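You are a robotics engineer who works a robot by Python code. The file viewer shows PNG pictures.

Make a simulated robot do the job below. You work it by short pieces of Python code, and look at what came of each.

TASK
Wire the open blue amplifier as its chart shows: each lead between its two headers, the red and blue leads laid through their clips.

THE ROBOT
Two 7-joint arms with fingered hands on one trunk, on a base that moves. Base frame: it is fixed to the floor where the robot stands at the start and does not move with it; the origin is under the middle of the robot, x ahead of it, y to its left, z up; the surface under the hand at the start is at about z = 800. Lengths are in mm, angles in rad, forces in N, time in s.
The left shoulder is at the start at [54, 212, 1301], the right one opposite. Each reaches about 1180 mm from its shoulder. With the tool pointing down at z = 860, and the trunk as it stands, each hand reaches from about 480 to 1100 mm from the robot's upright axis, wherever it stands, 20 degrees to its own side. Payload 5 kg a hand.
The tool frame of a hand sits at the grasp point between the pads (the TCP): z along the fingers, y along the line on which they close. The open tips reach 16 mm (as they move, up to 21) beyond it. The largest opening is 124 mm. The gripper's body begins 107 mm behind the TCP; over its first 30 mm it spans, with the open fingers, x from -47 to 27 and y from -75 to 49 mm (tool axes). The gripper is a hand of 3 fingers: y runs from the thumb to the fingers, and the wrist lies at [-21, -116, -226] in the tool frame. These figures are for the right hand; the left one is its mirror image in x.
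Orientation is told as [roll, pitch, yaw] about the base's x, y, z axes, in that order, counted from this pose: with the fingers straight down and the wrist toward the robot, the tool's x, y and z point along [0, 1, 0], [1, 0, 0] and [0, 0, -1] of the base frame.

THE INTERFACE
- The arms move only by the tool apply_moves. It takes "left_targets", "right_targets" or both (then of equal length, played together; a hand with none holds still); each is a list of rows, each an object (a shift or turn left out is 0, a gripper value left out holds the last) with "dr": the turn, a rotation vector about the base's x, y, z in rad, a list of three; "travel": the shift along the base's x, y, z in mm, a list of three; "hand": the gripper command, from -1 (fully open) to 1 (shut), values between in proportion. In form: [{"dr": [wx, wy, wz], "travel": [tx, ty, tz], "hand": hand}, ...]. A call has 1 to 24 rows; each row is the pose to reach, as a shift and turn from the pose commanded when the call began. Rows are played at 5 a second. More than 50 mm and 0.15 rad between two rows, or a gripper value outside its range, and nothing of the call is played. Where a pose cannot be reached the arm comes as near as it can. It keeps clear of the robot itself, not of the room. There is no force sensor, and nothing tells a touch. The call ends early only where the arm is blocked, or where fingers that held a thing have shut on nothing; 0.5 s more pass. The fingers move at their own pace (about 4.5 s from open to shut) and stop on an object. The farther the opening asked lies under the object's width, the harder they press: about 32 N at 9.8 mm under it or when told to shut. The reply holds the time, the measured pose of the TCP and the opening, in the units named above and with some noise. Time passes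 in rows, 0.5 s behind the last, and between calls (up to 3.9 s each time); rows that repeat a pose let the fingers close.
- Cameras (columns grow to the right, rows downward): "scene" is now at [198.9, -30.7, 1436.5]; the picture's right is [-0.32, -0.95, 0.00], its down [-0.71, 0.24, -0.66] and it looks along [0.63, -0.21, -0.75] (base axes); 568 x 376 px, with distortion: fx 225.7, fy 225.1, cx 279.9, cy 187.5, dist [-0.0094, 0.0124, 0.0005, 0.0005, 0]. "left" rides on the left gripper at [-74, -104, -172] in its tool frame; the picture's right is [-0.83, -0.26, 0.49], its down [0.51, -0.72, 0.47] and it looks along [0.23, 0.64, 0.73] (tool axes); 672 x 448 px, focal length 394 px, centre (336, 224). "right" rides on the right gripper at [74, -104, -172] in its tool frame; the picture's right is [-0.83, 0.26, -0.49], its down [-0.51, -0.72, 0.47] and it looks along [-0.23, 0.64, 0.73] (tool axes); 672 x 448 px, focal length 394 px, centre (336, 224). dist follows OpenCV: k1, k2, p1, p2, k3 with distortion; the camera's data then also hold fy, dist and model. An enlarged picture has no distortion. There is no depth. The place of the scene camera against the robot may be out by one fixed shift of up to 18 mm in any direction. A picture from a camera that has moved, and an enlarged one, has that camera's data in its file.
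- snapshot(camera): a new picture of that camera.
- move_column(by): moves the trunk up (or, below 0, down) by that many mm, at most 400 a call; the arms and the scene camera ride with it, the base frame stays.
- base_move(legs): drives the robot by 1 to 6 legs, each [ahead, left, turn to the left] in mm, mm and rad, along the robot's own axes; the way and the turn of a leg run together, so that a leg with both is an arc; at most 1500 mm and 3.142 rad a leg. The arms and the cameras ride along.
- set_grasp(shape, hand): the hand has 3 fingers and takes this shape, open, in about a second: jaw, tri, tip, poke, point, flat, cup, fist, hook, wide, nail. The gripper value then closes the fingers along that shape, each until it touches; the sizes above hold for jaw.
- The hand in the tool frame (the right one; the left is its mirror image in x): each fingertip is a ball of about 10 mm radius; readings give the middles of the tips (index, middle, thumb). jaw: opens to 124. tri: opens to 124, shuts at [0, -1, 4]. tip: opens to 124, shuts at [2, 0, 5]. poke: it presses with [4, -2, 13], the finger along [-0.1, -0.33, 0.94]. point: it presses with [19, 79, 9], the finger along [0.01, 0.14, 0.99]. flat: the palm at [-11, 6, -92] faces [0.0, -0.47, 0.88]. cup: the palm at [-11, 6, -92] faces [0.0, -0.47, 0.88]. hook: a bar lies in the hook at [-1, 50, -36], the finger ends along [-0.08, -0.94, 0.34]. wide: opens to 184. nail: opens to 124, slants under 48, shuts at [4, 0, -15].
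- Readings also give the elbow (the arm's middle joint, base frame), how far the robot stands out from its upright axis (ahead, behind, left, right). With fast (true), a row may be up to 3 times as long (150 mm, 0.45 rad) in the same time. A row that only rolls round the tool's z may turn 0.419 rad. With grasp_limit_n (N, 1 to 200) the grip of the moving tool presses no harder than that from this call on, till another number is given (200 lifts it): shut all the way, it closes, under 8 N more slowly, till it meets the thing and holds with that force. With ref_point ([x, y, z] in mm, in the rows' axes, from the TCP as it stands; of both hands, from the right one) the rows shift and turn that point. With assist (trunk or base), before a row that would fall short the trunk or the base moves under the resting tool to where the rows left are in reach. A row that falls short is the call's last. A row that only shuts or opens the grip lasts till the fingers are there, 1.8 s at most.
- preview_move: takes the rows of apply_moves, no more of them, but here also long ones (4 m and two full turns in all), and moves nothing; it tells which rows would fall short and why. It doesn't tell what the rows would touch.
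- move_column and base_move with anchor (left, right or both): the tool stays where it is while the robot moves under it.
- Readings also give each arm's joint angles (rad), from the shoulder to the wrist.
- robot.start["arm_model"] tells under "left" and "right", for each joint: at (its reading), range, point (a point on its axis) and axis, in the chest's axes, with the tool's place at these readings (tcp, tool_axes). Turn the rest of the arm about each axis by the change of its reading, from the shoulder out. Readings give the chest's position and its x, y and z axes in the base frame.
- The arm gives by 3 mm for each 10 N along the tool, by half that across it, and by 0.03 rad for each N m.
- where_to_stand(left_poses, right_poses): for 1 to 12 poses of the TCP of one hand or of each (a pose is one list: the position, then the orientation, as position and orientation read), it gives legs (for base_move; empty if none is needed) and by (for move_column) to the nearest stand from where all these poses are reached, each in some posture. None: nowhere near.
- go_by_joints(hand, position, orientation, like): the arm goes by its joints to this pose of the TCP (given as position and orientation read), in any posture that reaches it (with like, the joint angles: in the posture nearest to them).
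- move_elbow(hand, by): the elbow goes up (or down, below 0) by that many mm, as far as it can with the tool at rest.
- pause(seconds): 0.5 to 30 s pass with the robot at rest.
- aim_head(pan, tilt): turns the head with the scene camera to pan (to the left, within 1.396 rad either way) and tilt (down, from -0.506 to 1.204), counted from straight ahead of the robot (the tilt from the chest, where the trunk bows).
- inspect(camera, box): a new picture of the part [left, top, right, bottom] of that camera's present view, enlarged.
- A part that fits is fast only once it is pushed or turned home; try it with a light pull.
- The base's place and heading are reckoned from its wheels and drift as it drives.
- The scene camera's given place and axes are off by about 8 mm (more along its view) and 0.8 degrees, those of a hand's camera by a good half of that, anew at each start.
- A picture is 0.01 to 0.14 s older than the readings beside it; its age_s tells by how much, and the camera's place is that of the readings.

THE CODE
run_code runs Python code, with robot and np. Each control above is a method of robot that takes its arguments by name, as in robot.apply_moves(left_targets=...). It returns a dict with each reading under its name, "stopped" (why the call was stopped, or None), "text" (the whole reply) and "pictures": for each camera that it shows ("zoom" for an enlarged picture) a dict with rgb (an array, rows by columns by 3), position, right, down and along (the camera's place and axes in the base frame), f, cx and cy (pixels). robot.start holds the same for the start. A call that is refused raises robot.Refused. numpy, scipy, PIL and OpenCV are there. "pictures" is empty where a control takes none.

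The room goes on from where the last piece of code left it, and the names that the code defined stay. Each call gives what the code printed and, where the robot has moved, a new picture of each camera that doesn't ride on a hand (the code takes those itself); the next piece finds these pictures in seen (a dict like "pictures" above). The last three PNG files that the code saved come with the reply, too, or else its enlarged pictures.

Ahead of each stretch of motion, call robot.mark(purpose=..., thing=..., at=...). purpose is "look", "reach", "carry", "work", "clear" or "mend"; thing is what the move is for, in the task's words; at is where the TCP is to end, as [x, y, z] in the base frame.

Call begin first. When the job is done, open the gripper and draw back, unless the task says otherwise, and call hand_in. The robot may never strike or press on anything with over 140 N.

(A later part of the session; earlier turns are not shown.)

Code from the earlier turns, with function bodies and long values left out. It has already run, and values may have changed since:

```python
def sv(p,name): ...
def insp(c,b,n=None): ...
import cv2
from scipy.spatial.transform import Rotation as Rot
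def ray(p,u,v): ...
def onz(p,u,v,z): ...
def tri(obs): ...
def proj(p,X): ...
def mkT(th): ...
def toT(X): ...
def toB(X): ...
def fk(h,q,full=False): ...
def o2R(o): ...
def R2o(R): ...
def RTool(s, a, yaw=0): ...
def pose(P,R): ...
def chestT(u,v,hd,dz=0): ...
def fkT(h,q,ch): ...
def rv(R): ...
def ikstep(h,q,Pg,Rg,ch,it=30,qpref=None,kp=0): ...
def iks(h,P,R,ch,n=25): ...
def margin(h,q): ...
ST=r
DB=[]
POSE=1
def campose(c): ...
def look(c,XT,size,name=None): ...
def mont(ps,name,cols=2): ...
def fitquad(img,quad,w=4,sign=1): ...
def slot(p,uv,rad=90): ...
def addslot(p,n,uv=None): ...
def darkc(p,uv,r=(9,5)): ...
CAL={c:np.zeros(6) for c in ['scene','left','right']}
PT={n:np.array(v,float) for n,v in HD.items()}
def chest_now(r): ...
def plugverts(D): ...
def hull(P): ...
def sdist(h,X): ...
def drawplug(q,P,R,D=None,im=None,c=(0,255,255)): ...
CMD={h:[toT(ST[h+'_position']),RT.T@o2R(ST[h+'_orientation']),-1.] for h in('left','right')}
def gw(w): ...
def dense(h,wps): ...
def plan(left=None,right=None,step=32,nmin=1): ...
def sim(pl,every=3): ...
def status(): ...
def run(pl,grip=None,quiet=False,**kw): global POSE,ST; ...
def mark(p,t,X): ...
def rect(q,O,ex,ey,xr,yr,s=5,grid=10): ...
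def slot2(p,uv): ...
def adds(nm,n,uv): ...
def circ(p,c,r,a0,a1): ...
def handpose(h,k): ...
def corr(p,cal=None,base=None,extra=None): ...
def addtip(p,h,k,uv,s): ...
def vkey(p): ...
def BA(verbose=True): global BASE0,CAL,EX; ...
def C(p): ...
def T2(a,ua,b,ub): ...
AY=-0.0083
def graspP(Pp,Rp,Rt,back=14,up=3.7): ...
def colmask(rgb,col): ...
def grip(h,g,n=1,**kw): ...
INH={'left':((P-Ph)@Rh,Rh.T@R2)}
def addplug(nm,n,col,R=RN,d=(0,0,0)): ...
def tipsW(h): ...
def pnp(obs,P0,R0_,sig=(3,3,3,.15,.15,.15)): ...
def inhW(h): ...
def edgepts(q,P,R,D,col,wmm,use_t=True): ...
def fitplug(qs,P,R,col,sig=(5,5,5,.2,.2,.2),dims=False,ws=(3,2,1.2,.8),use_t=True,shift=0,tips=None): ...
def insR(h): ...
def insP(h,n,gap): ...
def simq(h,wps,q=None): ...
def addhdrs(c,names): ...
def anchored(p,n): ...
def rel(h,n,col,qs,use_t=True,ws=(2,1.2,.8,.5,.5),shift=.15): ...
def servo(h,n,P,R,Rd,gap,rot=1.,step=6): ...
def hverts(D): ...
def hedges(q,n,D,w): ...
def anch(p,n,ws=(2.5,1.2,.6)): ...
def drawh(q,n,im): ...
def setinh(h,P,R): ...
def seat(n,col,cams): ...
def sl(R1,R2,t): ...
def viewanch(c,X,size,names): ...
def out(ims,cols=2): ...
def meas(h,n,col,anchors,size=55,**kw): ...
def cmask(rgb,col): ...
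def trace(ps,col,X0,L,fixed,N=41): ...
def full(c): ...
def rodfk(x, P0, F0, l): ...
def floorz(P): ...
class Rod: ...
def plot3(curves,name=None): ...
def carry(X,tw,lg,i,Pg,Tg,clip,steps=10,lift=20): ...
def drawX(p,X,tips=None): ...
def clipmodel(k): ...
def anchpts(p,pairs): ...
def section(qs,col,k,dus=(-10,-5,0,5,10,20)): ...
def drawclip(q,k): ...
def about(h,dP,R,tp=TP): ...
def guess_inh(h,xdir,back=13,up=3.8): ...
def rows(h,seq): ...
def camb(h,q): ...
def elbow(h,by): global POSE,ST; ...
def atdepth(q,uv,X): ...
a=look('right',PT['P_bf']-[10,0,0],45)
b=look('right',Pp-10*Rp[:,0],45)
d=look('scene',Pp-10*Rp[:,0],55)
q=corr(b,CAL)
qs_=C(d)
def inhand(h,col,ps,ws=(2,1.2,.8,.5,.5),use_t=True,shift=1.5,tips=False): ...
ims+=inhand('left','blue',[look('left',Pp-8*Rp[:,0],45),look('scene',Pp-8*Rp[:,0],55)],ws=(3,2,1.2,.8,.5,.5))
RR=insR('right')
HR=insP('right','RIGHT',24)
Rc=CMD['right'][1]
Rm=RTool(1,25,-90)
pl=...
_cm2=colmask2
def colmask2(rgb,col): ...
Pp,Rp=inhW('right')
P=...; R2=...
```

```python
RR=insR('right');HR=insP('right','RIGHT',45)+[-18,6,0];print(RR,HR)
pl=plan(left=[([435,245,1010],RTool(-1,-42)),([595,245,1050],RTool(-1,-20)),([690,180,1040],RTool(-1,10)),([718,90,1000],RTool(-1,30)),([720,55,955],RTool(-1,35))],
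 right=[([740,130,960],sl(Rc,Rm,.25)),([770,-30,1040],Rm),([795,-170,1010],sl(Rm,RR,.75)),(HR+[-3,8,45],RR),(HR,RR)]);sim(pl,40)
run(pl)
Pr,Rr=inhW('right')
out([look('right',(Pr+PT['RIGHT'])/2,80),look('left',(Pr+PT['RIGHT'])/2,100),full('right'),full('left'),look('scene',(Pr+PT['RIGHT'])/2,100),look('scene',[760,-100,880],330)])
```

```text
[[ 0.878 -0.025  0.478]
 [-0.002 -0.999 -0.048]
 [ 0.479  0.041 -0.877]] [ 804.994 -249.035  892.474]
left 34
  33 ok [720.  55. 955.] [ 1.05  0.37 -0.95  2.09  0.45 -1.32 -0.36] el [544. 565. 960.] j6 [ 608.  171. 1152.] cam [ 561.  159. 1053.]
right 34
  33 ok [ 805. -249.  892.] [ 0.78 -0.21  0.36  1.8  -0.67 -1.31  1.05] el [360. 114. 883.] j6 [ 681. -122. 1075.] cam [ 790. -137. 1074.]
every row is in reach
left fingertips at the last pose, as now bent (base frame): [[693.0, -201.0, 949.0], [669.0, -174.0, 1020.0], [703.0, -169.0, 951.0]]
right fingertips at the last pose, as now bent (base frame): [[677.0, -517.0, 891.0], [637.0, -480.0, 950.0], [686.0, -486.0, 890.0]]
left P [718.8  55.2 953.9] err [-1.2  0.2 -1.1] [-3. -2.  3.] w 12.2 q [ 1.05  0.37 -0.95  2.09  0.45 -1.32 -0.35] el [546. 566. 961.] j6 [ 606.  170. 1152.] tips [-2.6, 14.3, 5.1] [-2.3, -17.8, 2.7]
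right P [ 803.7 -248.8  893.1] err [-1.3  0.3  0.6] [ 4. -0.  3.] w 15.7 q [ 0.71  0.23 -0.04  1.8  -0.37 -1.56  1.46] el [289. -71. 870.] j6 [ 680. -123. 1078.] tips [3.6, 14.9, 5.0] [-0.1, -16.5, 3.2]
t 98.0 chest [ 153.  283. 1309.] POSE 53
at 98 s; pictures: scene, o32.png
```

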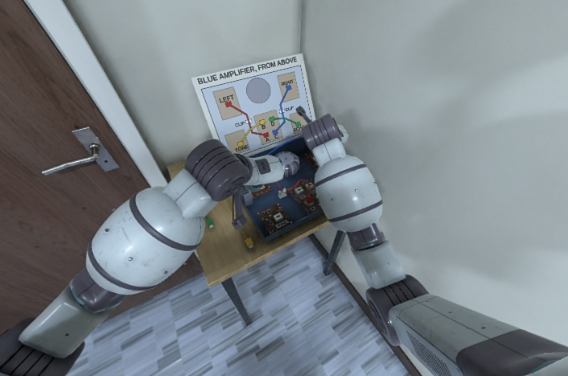

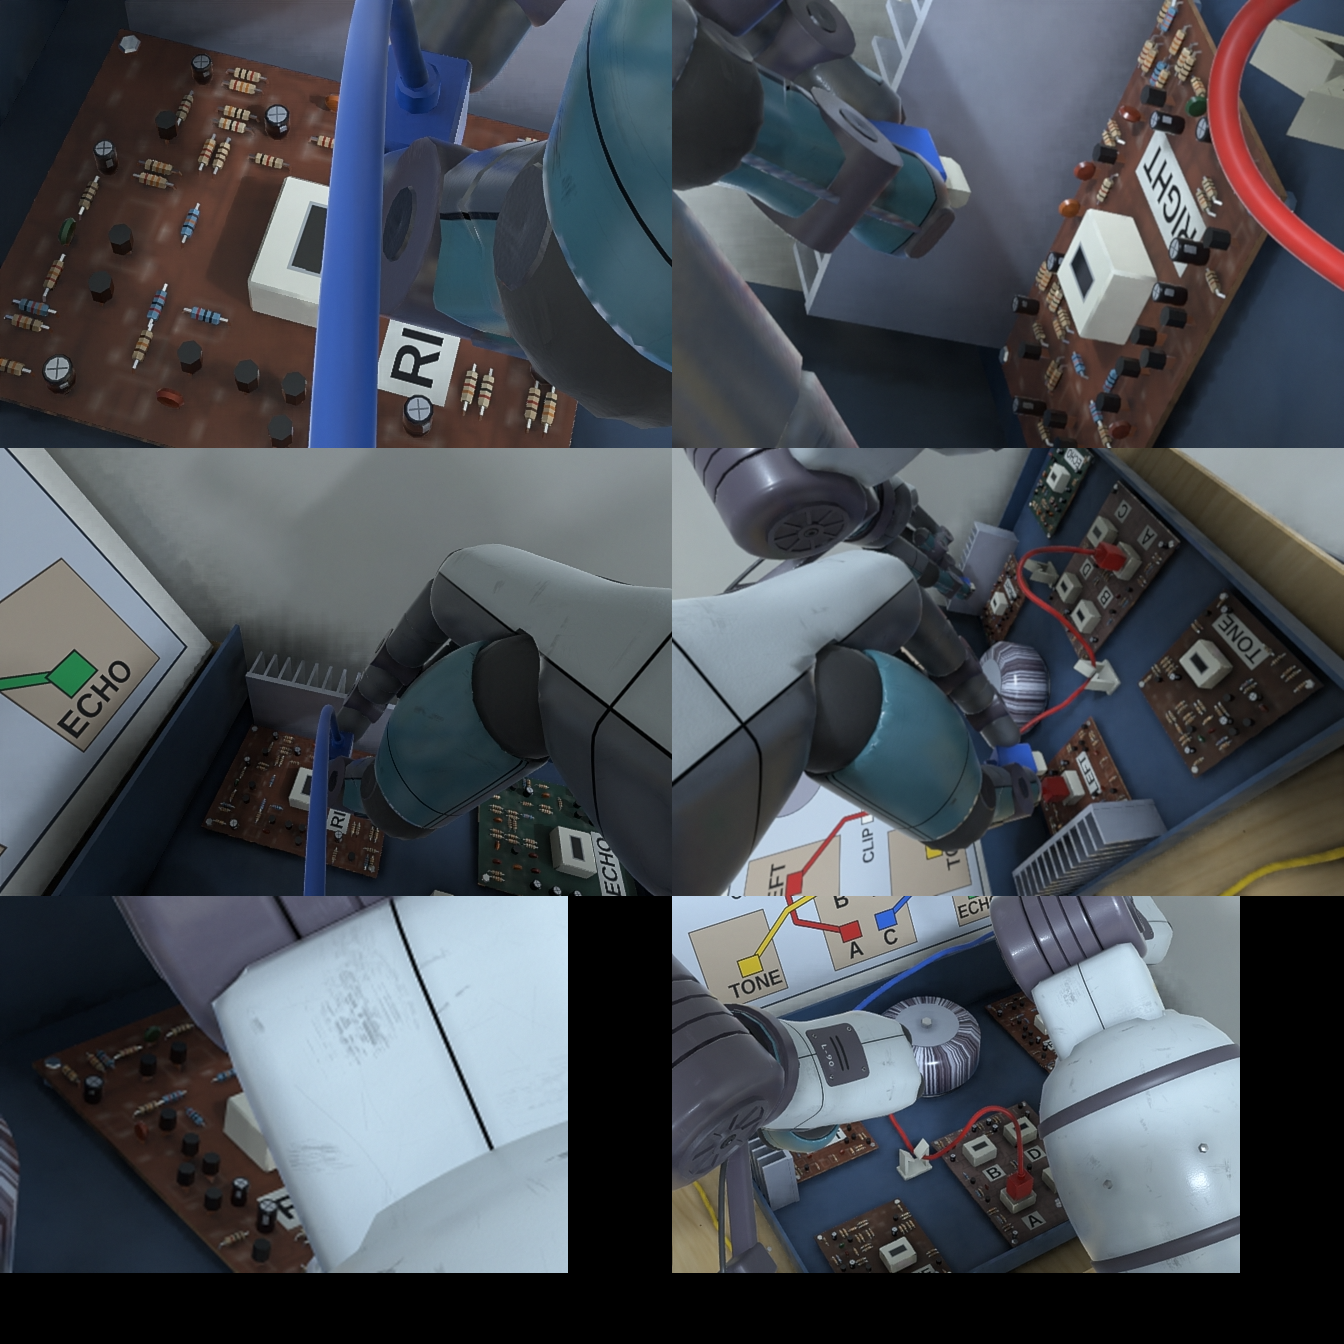

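```python
AN=dict(right=['RIGHT'],left=['RIGHT'])
P,R,Rd=meas('right','RIGHT','blue',AN,ws=(2.5,1.5,1,.6,.5,.4));print(INH['right'])
```

```text
anch right [0.63 1.72] 79 0.04
anch left [ 0.4 -0.9] 141 0.08
fit n [33, 0, 34, 26] rms 0.82 P [ 810.8  -249.73  877.25] [ 0.1  0.  -0.   0.1] 
face-slot [-18.28   4.08  46.27] tip [-18.29   3.43  38.29] rot err deg [-4.6  0.1  1.2] tips [array([-12.5,  15.3,   1.4]), array([-13.7, -16.2,   4.4])]
(array([-1.932,  0.096, 16.951]), array([[-0.478,  0.052, -0.877],
       [ 0.044,  0.998,  0.036],
       [ 0.877, -0.021, -0.48 ]]))
at 98 s; pictures: o33.png
```

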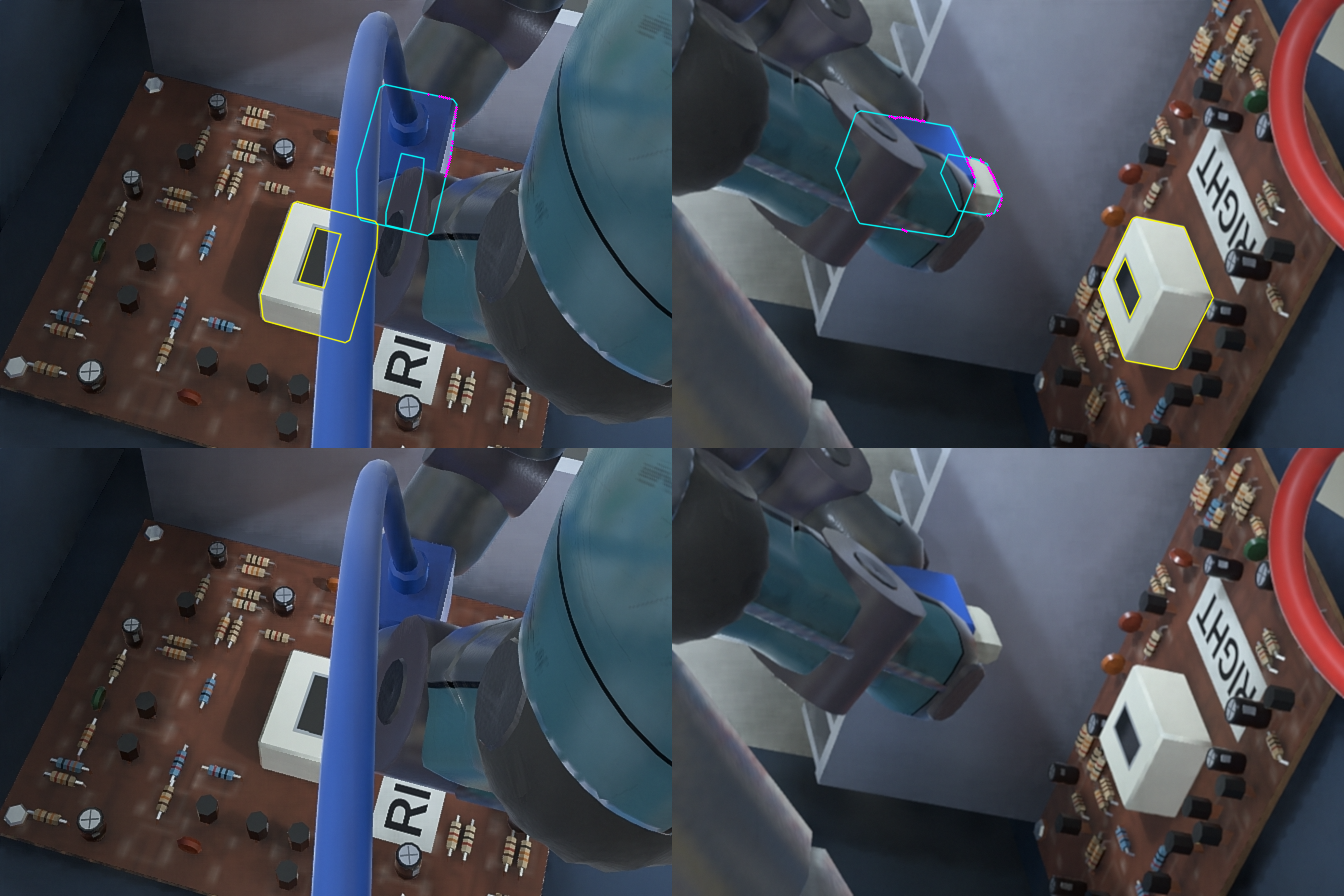

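```python
def meas(h,n,col,anchors,size=42,**kw):
    Pp,Rp=inhW(h);pq=[viewanch(c,Pp+[0,0,6 if Pp[2]-PT[n][2]>15 else 2],size,ns) for c,ns in anchors.items()];qs=[x[1] for x in pq]
    P,R,Rd,im=rel(h,n,col,qs,**kw);out([drawh(q,n,i) for q,i in zip(qs,im)]+[x[0] for x in pq],2);setinh(h,P,R);return P,R,Rd
P,R,Rd=meas('right','RIGHT','blue',AN,ws=(1.5,1,.6,.5,.4));print(INH['right'])
```

```text
anch right [0.63 1.72] 79 0.03
anch left [ 0.4 -0.9] 141 0.08
fit n [29, 0, 40, 31] rms 0.79 P [ 810.83 -249.8   877.18] [ 0.1 -0.  -0.   0.1] 
face-slot [-18.25   4.    46.19] tip [-18.25   3.35  38.22] rot err deg [-4.7  0.1  1.4] tips [array([-12.5,  15.3,   1.5]), array([-13.8, -16.3,   4.4])]
(array([-1.942,  0.171, 17.033]), array([[-0.477,  0.056, -0.877],
       [ 0.045,  0.998,  0.039],
       [ 0.878, -0.021, -0.479]]))
at 98 s; pictures: o34.png
```

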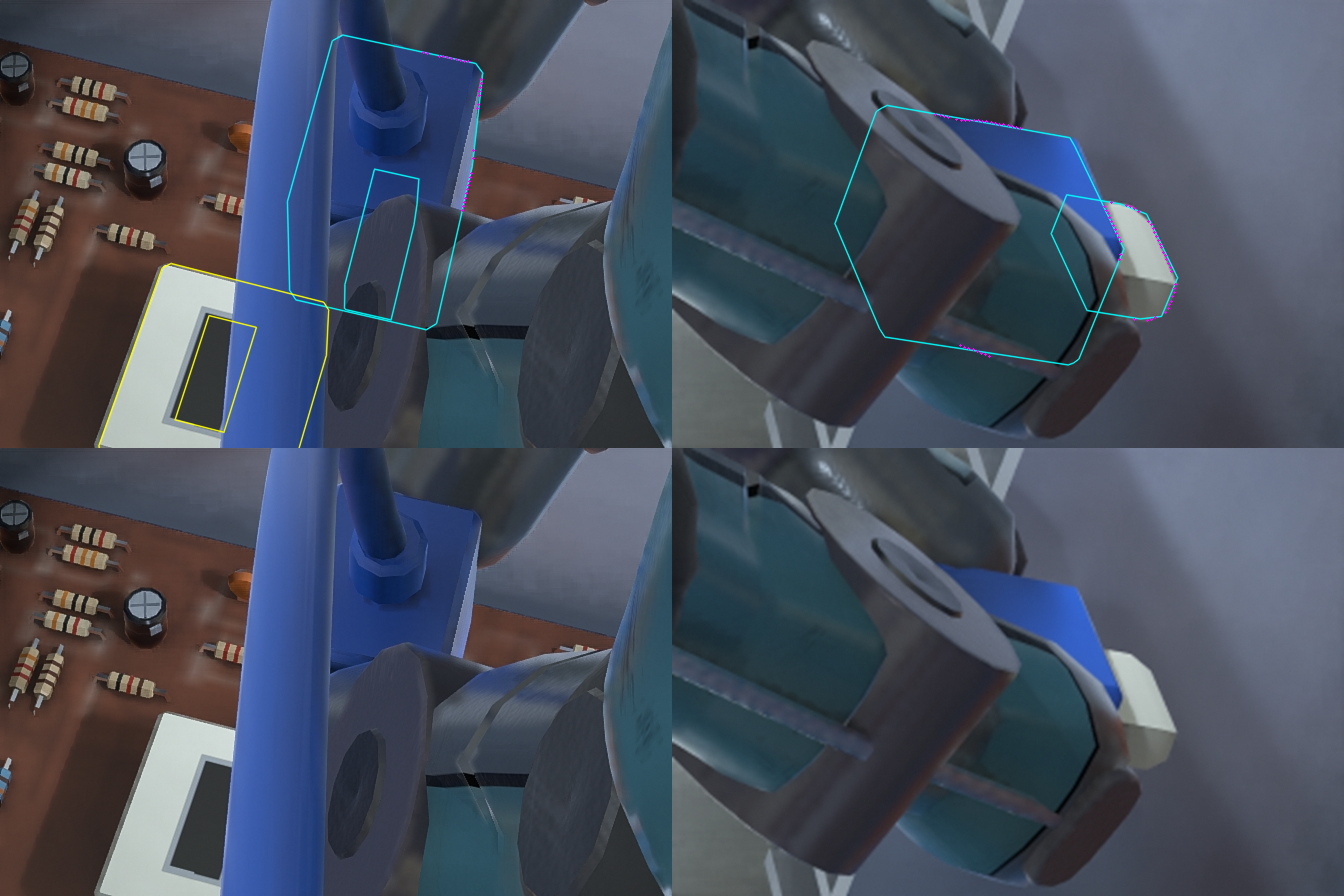

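```python
_ep=edgepts;_cmL=colmask2;STRICT={'left','scene'}
def edgepts(q,P,R,D,col,wmm,use_t=True):
    global colmask2
    colmask2=(lambda rgb,c:colmask(rgb,c)&_cmL(rgb,c)) if (col=='blue' and q['cam'] in STRICT) else _cmL
    try:return _ep(q,P,R,D,col,wmm,use_t)
    finally:colmask2=_cmL
P,R,Rd=meas('right','RIGHT','blue',AN,ws=(1.5,1,.6,.5,.4));print(INH['right'])
```

```text
anch right [0.63 1.72] 79 0.04
anch left [ 0.4 -0.9] 141 0.08
fit n [26, 0, 53, 24] rms 0.62 P [ 810.85 -249.7   876.88] [ 0.1 -0.1  0.   0.1] 
face-slot [-18.23   4.1   45.9 ] tip [-18.29   3.65  37.91] rot err deg [-3.2  0.4  0.9] tips [array([-13.2,  15.1,   1.5]), array([-13.6, -16.4,   4.6])]
(array([-2.067,  0.06 , 17.298]), array([[-0.484,  0.036, -0.874],
       [ 0.02 ,  0.999,  0.03 ],
       [ 0.875, -0.003, -0.485]]))
at 98 s; pictures: o35.png
```

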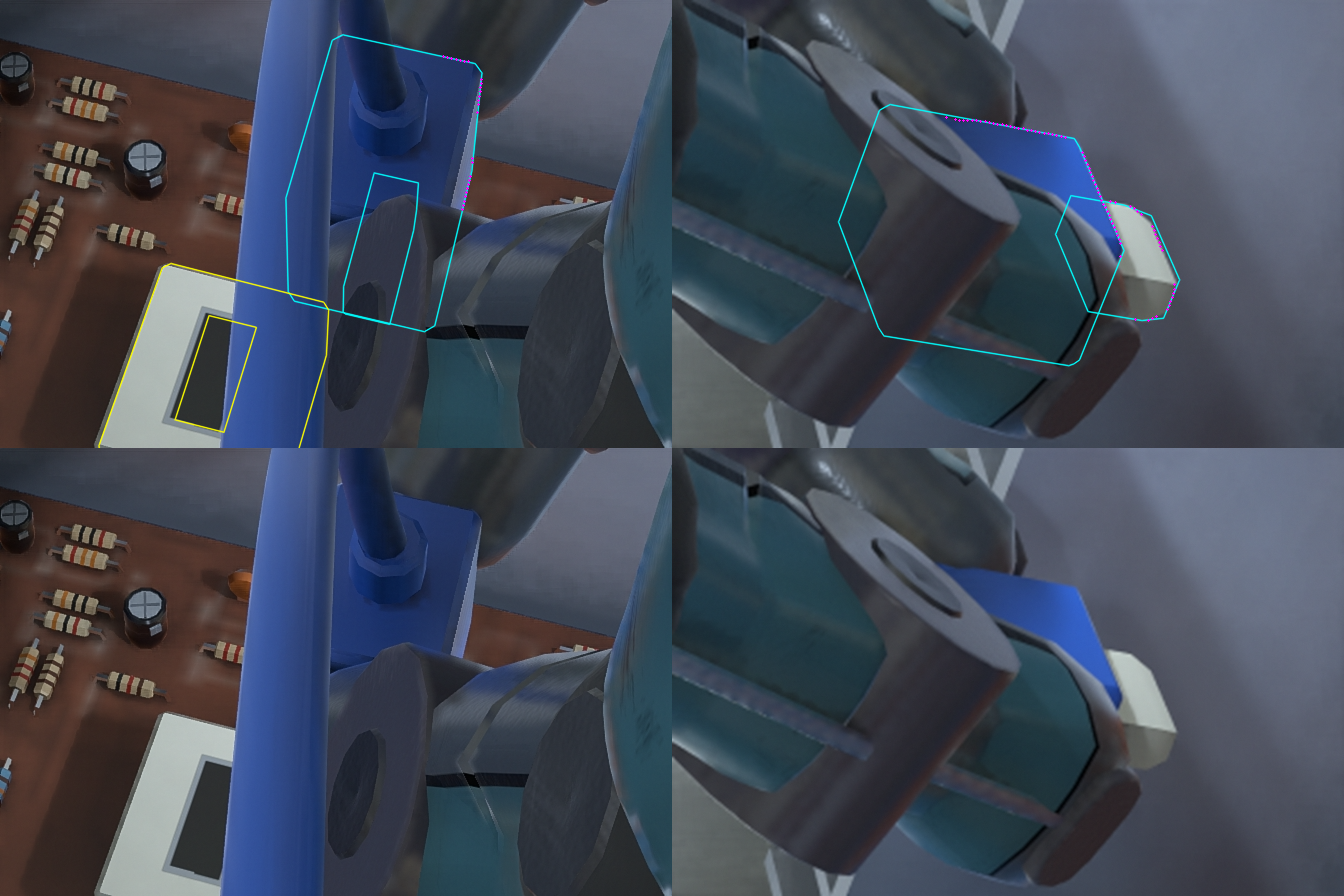

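```python
def servo(h,n,P,R,Rd,gap,rot=1.,step=6,other=None,bias=(0,0,0)):
    Ph,Rh=handpose(h,POSE);setinh(h,P,R)
    dR=cv2.Rodrigues(rot*rv(Rd@R.T))[0];d=(PT[n]+[0,0,gap-8]+np.array(bias)+dR@(Ph-P-8*R[:,0]))-Ph;Pn=CMD[h][0]+d;Rn=dR@CMD[h][1]
    w={h:([(CMD[h][0]+d*[.9,.9,.55],Rn)] if np.hypot(*d[:2])>6 else[])+[(Pn,Rn)]}
    if other is not None:o='left' if h=='right' else'right';w[o]=[(CMD[o][0]+other,None)]
    return run(plan(**w,step=step))
servo('right','RIGHT',P,R,Rd,11,rot=.4,step=10,other=[20,-8,-12])
P,R,Rd=meas('right','RIGHT','blue',AN,ws=(2.5,1.5,1,.6,.5,.4))
```

```text
left P [739.5  47.2 943.3] err [-0.5  0.2  0.3] [-5. -2.  3.] w 12.5 q [ 1.06  0.36 -0.95  2.03  0.46 -1.28 -0.38] el [548. 560. 962.] j6 [ 626.  162. 1141.] tips [-2.6, 14.3, 5.1] [-2.3, -17.8, 2.7]
right P [ 824.1 -252.5  858.9] err [0.8 0.7 1.3] [0. 2. 0.] w 15.7 q [ 0.72  0.21 -0.03  1.71 -0.37 -1.49  1.5 ] el [297. -63. 871.] j6 [ 700. -130. 1045.] tips [3.6, 14.9, 5.0] [-0.1, -16.5, 3.2]
t 99.5 chest [ 154.  283. 1309.] POSE 54
anch right [-1.5  2. ] 23 0.08
anch left [ 0.2  -0.71] 126 0.05
fit n [47, 0, 30, 17] rms 0.89 P [ 830.17 -253.31  842.51] [-0.3  0.2 -0.1 -0.4] 
face-slot [ 1.09  0.49 11.53] tip [0.95 0.81 3.54] rot err deg [  2.1   1.3 -14.8] tips [array([-14.1,  14. ,  -2.2]), array([-12.1, -15.5,   9.1])]
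at 99 s; pictures: scene, o36.png
```

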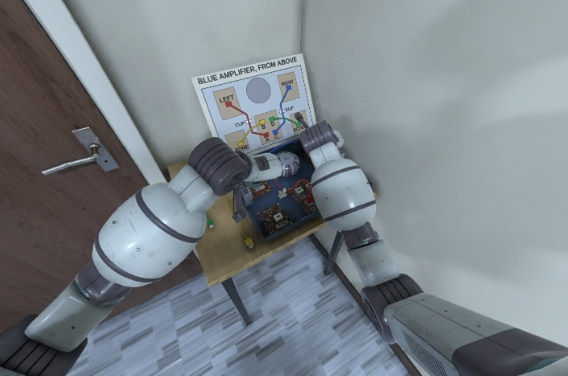

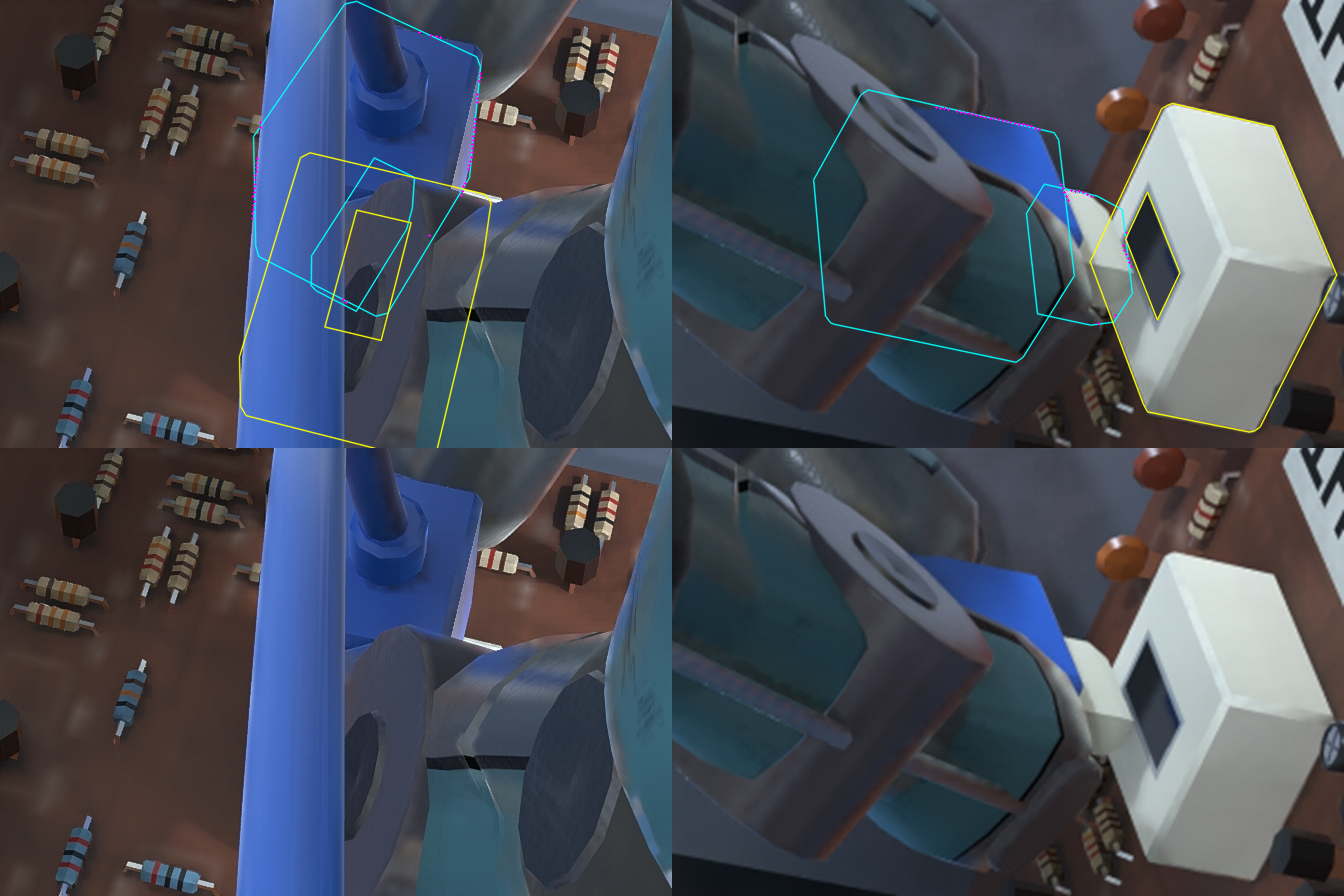

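```python
def boardanch(p,qref,n,win,z=-11.5):
    q=C(p)
    for it in range(3):
        O=PT[n]+[0,0,z];A_=rect(qref,O,[1,0,0],[0,1,0],win[0],win[1],8,0);B_=rect(q,O,[1,0,0],[0,1,0],(win[0][0]-4,win[0][1]+4),(win[1][0]-4,win[1][1]+4),8,0)
        f=lambda i:(lambda g:(cv2.GaussianBlur(g,(0,0),1.5)-cv2.GaussianBlur(g,(0,0),10)))(np.log(i.astype(np.float32).mean(2)+10))
        m=cv2.matchTemplate(f(B_),f(A_),cv2.TM_CCOEFF_NORMED);_,mx,_,loc=cv2.minMaxLoc(m);d=(np.array(loc)-32)/8;d3=np.array([d[0],d[1],0]);r_=O-q['position'];r_/=np.linalg.norm(r_);d3-=r_*(d3@r_);q['position']=q['position']-d3
    print('board',p['cam'],((C(p)['position']-q['position'])@np.array([q['right'],q['down']]).T).round(2),round(mx,2));return q
ref=[p for p in DB if p['cam']=='right' and p['pose']==53][0];qref=C(ref);qref['position']=qref['position']-.63*qref['right']-1.72*qref['down']
pw=look('right',PT['RIGHT'],90);qw=boardanch(pw,qref,'RIGHT',((22,42),(-25,25)))
pr,pl_=[[p for p in DB if p['cam']==c and p['pose']==POSE][0] for c in('right','left')]
qr=C(pr);qr['position']=qw['position'];ql=anch(pl_,'RIGHT')
IH=(np.array([-2.067,0.06,17.298]),Rot.from_matrix(np.array([[-0.484,0.036,-0.874],[0.02,0.999,0.03],[0.875,-0.003,-0.485]])).as_matrix());INH['right']=IH
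Pp,Rp=inhW('right');print(Pp-PT['RIGHT'])
P,R=pnp([(qr,(-19.7,8.7,6.7),(479,48)),(ql,(-.3,8.7,6.7),(368,127)),(ql,(8,-5.1,2.2),(460,272))],Pp,Rp,sig=(3,3,3,.01,.01,.01));print('tip',P+8*R[:,0]-PT['RIGHT'],R[:,0]);setinh('right',P,R)
out([drawh(q,'RIGHT',drawplug(q,P,R)) for q in(qr,ql)]+[look('left',[810,-295,875],80),look('right',[810,-295,875],70)])
```

```text
board right [0.66 2.25] 0.9
anch left [ 0.21 -0.69] 126 0.06
[ 1.085  0.397 11.343]
pnp res [ 1.2 -0.7 -1.5  1.8  1.8 -0.4]
tip [ 1.236 -0.342  3.605] [-0.01  -0.037 -0.999]
at 99 s; pictures: o37.png
```

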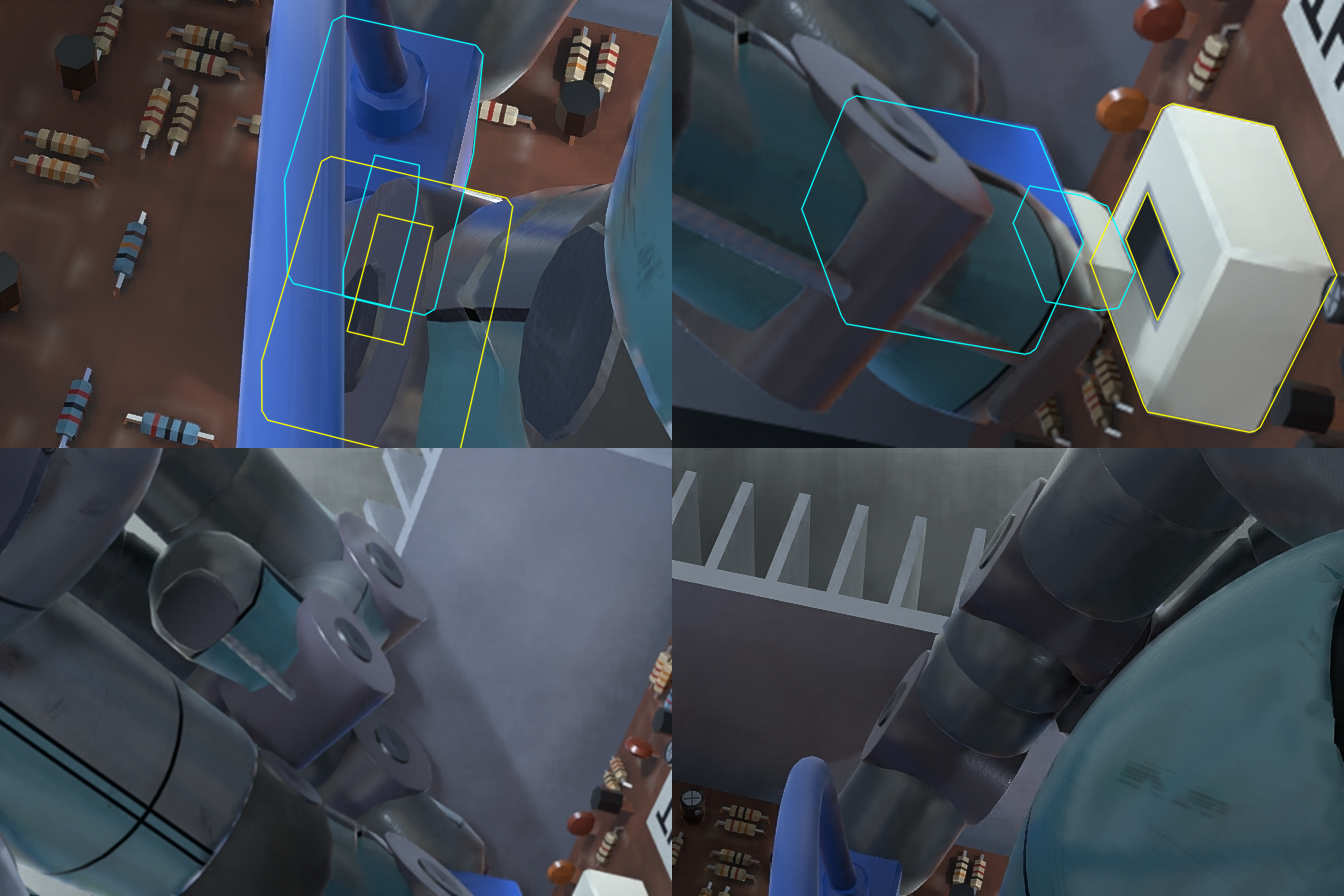

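```python
def intool(q,h,k):
    P,R=handpose(h,k);o=dict(q);o.update(position=(q['position']-P)@R,right=q['right']@R,down=q['down']@R,along=q['along']@R);return o
pk=[p for p in DB if p['cam']=='left' and p['pose']==POSE][-1];qk=C(pk);qk['position']=ql['position']
Ph,Rh=handpose('right',POSE)
for n,ua,ub in(('PIP cap',(155,197),(384,117)),('DIP cap',(356,160),(352,191))):
    X,e=tri([(intool(C(d),'right',51),*ua),(intool(qk,'right',POSE),*ub)]);print(n,X,e,Ph+Rh@X)
print('sink',T2('s2_sinkR',(331,116),'r2_sinkR',(361,207)))
z=look('left',[785,-297,876],40);qz=C(z);qz['position']=ql['position'];im=z['rgb'].copy();S=T2('s2_sinkR',(331,116),'r2_sinkR',(361,207))[0]
for u in range(0,80,5):uv=proj(qz,S+[u,u*AY,0]);cv2.circle(im,(int(uv[0]),int(uv[1])),2,(0,255,255),-1)
out([im,full('left')])
```

```text
PIP cap [-28.255  26.761 -40.101] [1.0, 1.0] [ 778.881 -277.836  880.618]
DIP cap [-24.576  -6.274 -53.78 ] [1.0, 1.0] [ 776.591 -244.471  893.789]
sink (array([ 757.3, -299.7,  871.7]), 0.5)
at 99 s; pictures: o38.png
```

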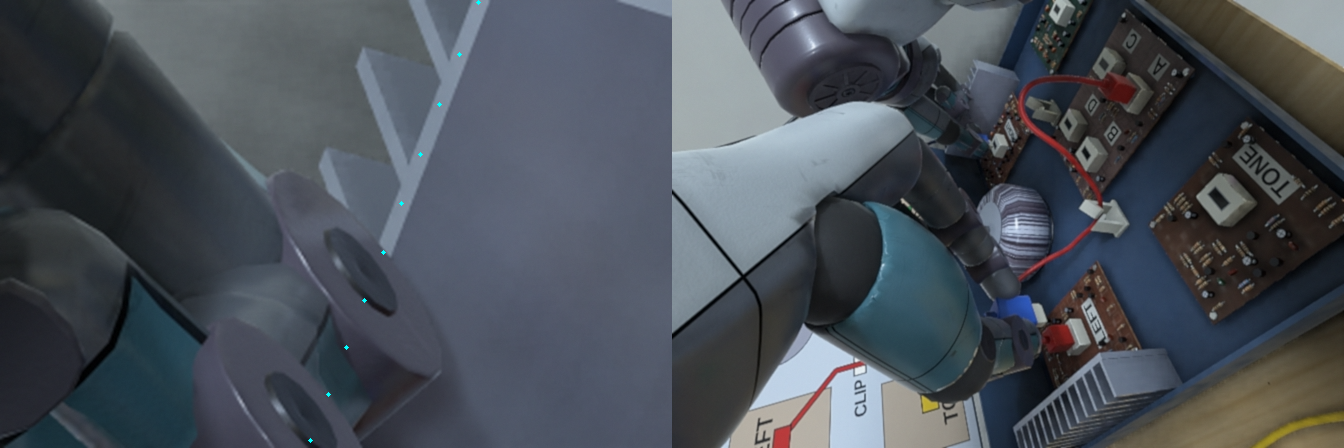

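```python
def press(h,n,P,R,over=7,bu=1.3):
    tip=P+8*R[:,0]-PT[n];P0=CMD[h][0]-tip;NEU[h]=P0-[0,0,8]
    return run(plan(**{h:[(P0+[0,0,.5],None),(P0+[bu*.3,0,-5],None),(P0+[bu,0,-8-over],None)]},step=3))
NEU={}
mark('work','blue plug into the RIGHT header',CMD['right'][0]-[0,0,12])
press('right','RIGHT',P,R)
def views(n):
    pr=look('right',PT[n]+[0,0,8],42);pl_=look('left',PT[n]+[0,0,5],42);qw=boardanch(look('right',PT[n],90),qref,n,((22,42),(-25,25)));qr=C(pr);qr['position']=qw['position'];return qr,anch(pl_,n)
qr,ql=views('RIGHT');out([drawh(q,'RIGHT',drawplug(q,PT['RIGHT'],Rd)) for q in(qr,ql)]+[qr,ql])
```

```text
left P [739.2  47.6 942.9] err [-0.8  0.6 -0.1] [-5. -2.  3.] w 12.5 q [ 1.06  0.36 -0.95  2.03  0.46 -1.27 -0.38] el [548. 560. 962.] j6 [ 627.  164. 1140.] tips [-2.6, 14.3, 5.1] [-2.3, -17.8, 2.7]
right P [ 822.5 -252.9  845. ] err [-0.8 -0.   6. ] [-2. -5. -1.] w 14.5 q [ 0.7   0.21 -0.04  1.69 -0.38 -1.46  1.52] el [291. -61. 869.] j6 [ 698. -130. 1031.] tips [3.6, 14.9, 5.0] [1.1, -16.4, 1.5]
t 101.3 chest [ 153.  284. 1309.] POSE 55
board right [1.18 2.23] 0.89
anch left [ 0.03 -0.9 ] 92 0.05
at 101 s; pictures: scene, o39.png
```

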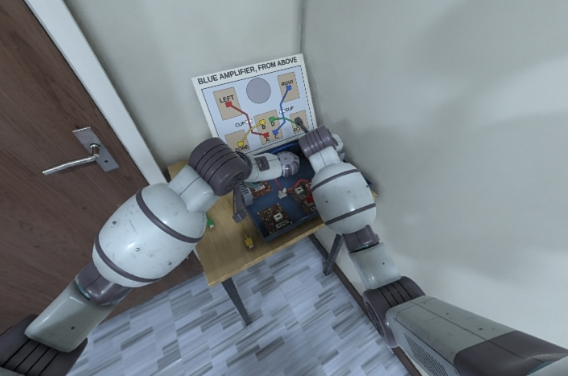

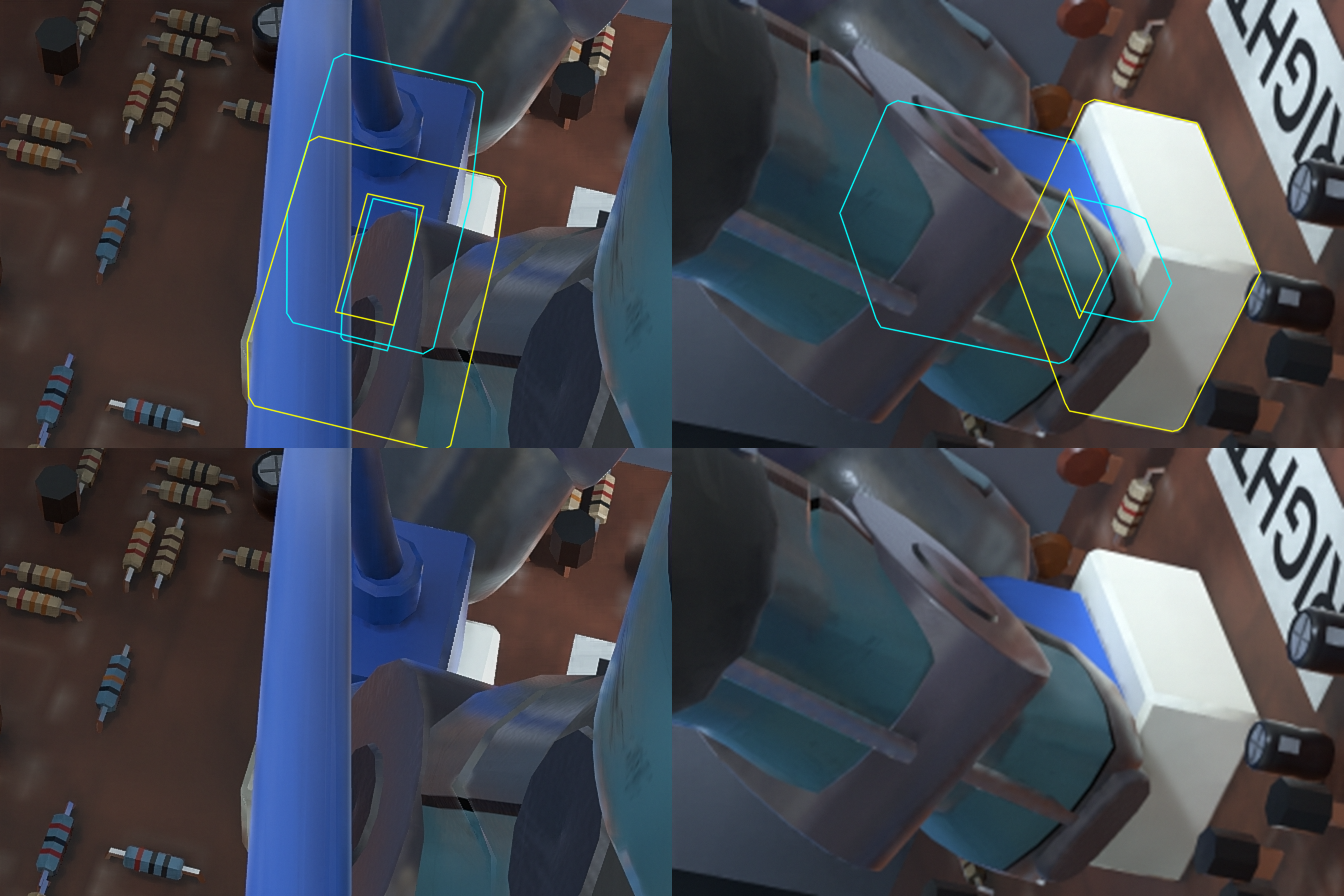

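```python
run(plan(right=[(NEU['right']+[0,0,1.0],None)],step=4))
qr,ql=views('RIGHT');out([drawh(q,'RIGHT',drawplug(q,PT['RIGHT'],Rd)) for q in(qr,ql)])
```

```text
left P [740.1  46.9 943.1] err [ 0.1 -0.1  0.1] [-5. -2.  3.] w 12.5 q [ 1.06  0.36 -0.95  2.03  0.46 -1.28 -0.38] el [548. 560. 962.] j6 [ 627.  161. 1140.] tips [-2.6, 14.3, 5.1] [-2.3, -17.8, 2.7]
right P [ 823.  -252.6  845.6] err [ 1.   0.3 -1.4] [ 2.  1. -2.] w 13.8 q [ 0.7   0.21 -0.04  1.7  -0.37 -1.47  1.52] el [291. -66. 870.] j6 [ 699. -131. 1031.] tips [3.6, 14.9, 5.0] [0.8, -15.6, 3.9]
t 102.3 chest [ 154.  282. 1308.] POSE 56
board right [0.37 2.4 ] 0.89
anch left [ 0.2 -1. ] 93 0.07
at 102 s; pictures: scene, o40.png
```

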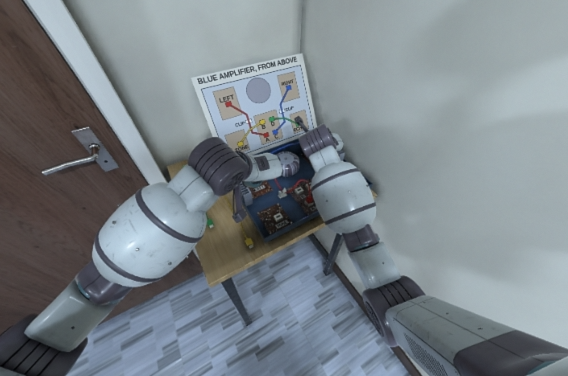

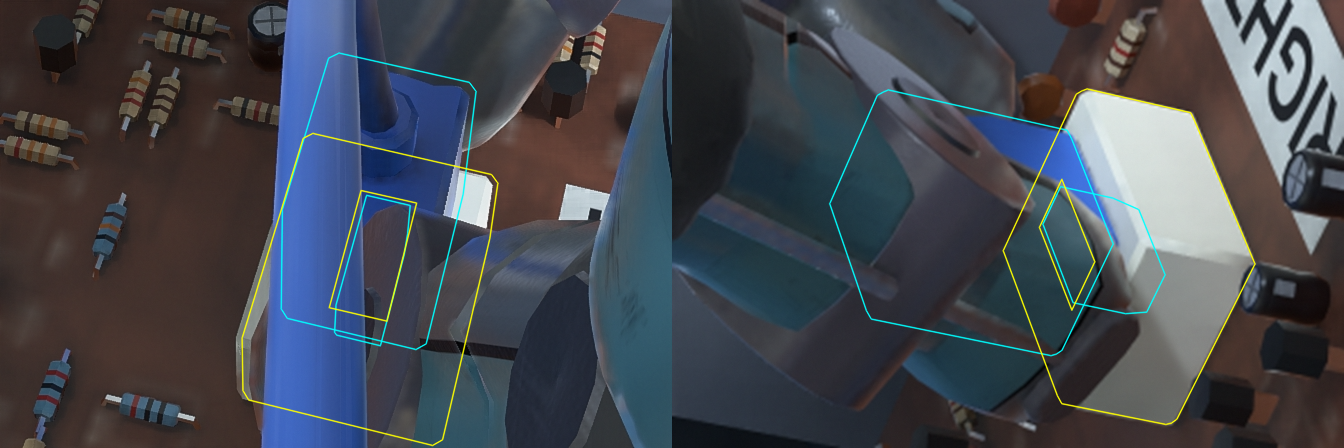

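```python
mark('clear','blue plug in the RIGHT header',NEU['right']+[-35,8,55])
run(plan(right=[(NEU['right']+[0,0.7,-1.0],None)]*1,nmin=4),grip=dict(right=gw(21)))
run(plan(right=[(NEU['right']+[-9,1.5,10],None),(NEU['right']+[-35,6,55],None)],step=16))
out(seat('RIGHT','blue',['left','right']))
RC=insR('left');HC=insP('left','C',26);print(RC,HC)
Rp_=RTool(-1,20,75)
pl=plan(left=[([715,40,960],None),([675,-30,975],RC),(HC+[-8,10,75],RC),(HC,RC)],right=[([785,-245,1010],sl(CMD['right'][1],Rp_,.6)),([790,-250,1080],Rp_)]);sim(pl,2)
```

```text
left P [739.5  47.1 943.1] err [-0.5  0.1  0.1] [-5. -2.  3.] w 12.6 q [ 1.06  0.36 -0.95  2.03  0.46 -1.27 -0.38] el [548. 560. 962.] j6 [ 626.  161. 1141.] tips [-2.6, 14.3, 5.1] [-2.3, -17.8, 2.7]
right P [ 822.2 -251.1  846.7] err [0.2 1.1 1.7] [-2. -1. -0.] w 21.7 q [ 0.7   0.21 -0.04  1.7  -0.38 -1.47  1.52] el [293. -65. 870.] j6 [ 698. -130. 1032.] tips [2.8, 17.6, 4.2] [0.6, -16.2, 2.0]
t 104.2 chest [ 153.  282. 1308.] POSE 57
left P [739.6  47.3 942.9] err [-0.4  0.3 -0.1] [-5. -2.  3.] w 12.6 q [ 1.06  0.36 -0.95  2.03  0.46 -1.27 -0.38] el [548. 560. 962.] j6 [ 627.  164. 1140.] tips [-2.6, 14.3, 5.1] [-2.3, -17.8, 2.7]
right P [ 787.8 -246.4  900.5] err [ 0.8  0.5 -0.5] [ 0. -1.  2.] w 21.4 q [ 0.69  0.23 -0.02  1.86 -0.35 -1.6   1.46] el [280. -66. 867.] j6 [ 663. -123. 1087.] tips [1.9, 19.7, 4.5] [0.1, -20.9, 3.9]
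t 105.8 chest [ 153.  284. 1309.] POSE 58
anch left [ 0.19 -0.85] 101 0.05
fit n [149, 0] rms 0.57 P [ 829.13 -253.77  830.64] [ 0. -0.] 
SEAT RIGHT left [ 0.05  0.03 -0.34] [-1.4  0.9  2.4]
anch right [-0.34  1.35] 106 0.03
fit n [151, 0] rms 0.39 P [ 829.14 -253.78  830.28] [ 0. -0.] 
SEAT RIGHT right [ 0.05  0.02 -0.7 ] [-0.7  0.3  2.3]
[[ 0.75  -0.022  0.661]
 [ 0.003 -0.999 -0.037]
 [ 0.662  0.03  -0.749]] [ 652.699 -138.822  875.524]
left 13
  1 ok [715.  40. 960.] [ 1.07  0.34 -0.96  2.08  0.44 -1.34 -0.35] el [548. 549. 961.] j6 [ 603.  156. 1157.] cam [ 556.  144. 1058.]
  3 ok [687.  -0. 972.] [ 1.07  0.26 -1.03  2.09  0.31 -1.36 -0.32] el [545. 513. 954.] j6 [ 563.  121. 1159.] cam [ 523.  108. 1057.]
  5 ok [667. -52. 974.] [ 1.07  0.16 -1.09  2.04  0.21 -1.36 -0.3 ] el [541. 465. 949.] j6 [ 536.   72. 1153.] cam [ 500.   58. 1051.]
  7 ok [ 649. -109.  962.] [ 1.08  0.05 -1.13  1.93  0.15 -1.35 -0.27] el [531. 413. 948.] j6 [ 519.   15. 1142.] cam [ 482.    1. 1039.]
  9 ok [ 645. -133.  939.] [ 1.06  0.02 -1.16  1.86  0.11 -1.3  -0.26] el [522. 398. 943.] j6 [ 515.   -9. 1119.] cam [ 478.  -23. 1016.]
  11 ok [ 650. -139.  889.] [ 1.03  0.03 -1.19  1.79  0.07 -1.21 -0.24] el [509. 406. 930.] j6 [ 520.  -15. 1068.] cam [483. -28. 966.]
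  12 ok [ 653. -139.  876.] [ 1.02  0.04 -1.2   1.77  0.06 -1.18 -0.24] el [505. 409. 927.] j6 [ 522.  -15. 1055.] cam [486. -29. 952.]
right 13
  1 ok [ 786. -246.  920.] [ 0.69  0.28 -0.01  1.89 -0.23 -1.58  1.34] el [274. -92. 876.] j6 [ 649. -140. 1107.] cam [ 759. -139. 1104.]
  3 ok [ 785. -245.  953.] [ 0.7   0.36  0.02  1.93 -0.02 -1.56  1.15] el [ 269. -129.  890.] j6 [ 632. -170. 1141.] cam [ 739. -145. 1136.]
  5 ok [ 785. -245.  984.] [ 0.74  0.44  0.05  1.94  0.21 -1.55  0.96] el [ 271. -165.  910.] j6 [ 623. -204. 1176.] cam [ 721. -155. 1168.]
  7 ok [ 785. -245. 1016.] [ 0.79  0.51  0.06  1.91  0.44 -1.55  0.76] el [ 278. -198.  936.] j6 [ 622. -240. 1211.] cam [ 706. -169. 1200.]
  9 ok [ 787. -247. 1047.] [ 0.87  0.57  0.06  1.84  0.65 -1.57  0.56] el [ 293. -226.  965.] j6 [ 632. -276. 1246.] cam [ 696. -188. 1232.]
  11 ok [ 789. -249. 1074.] [ 0.96  0.61  0.04  1.75  0.82 -1.61  0.38] el [ 313. -246.  995.] j6 [ 648. -307. 1278.] cam [ 693. -208. 1261.]
  12 ok [ 790. -250. 1080.] [ 0.98  0.61  0.03  1.73  0.86 -1.63  0.34] el [ 318. -250. 1002.] j6 [ 653. -314. 1285.] cam [ 692. -213. 1267.]
every row is in reach
left fingertips at the last pose, as now bent (base frame): [[566.0, -362.0, 870.0], [536.0, -330.0, 937.0], [576.0, -330.0, 871.0]]
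right fingertips at the last pose, as now bent (base frame): [[681.0, -505.0, 1077.0], [642.0, -521.0, 1130.0], [646.0, -484.0, 1077.0]]
at 106 s; pictures: scene, o41.png
```

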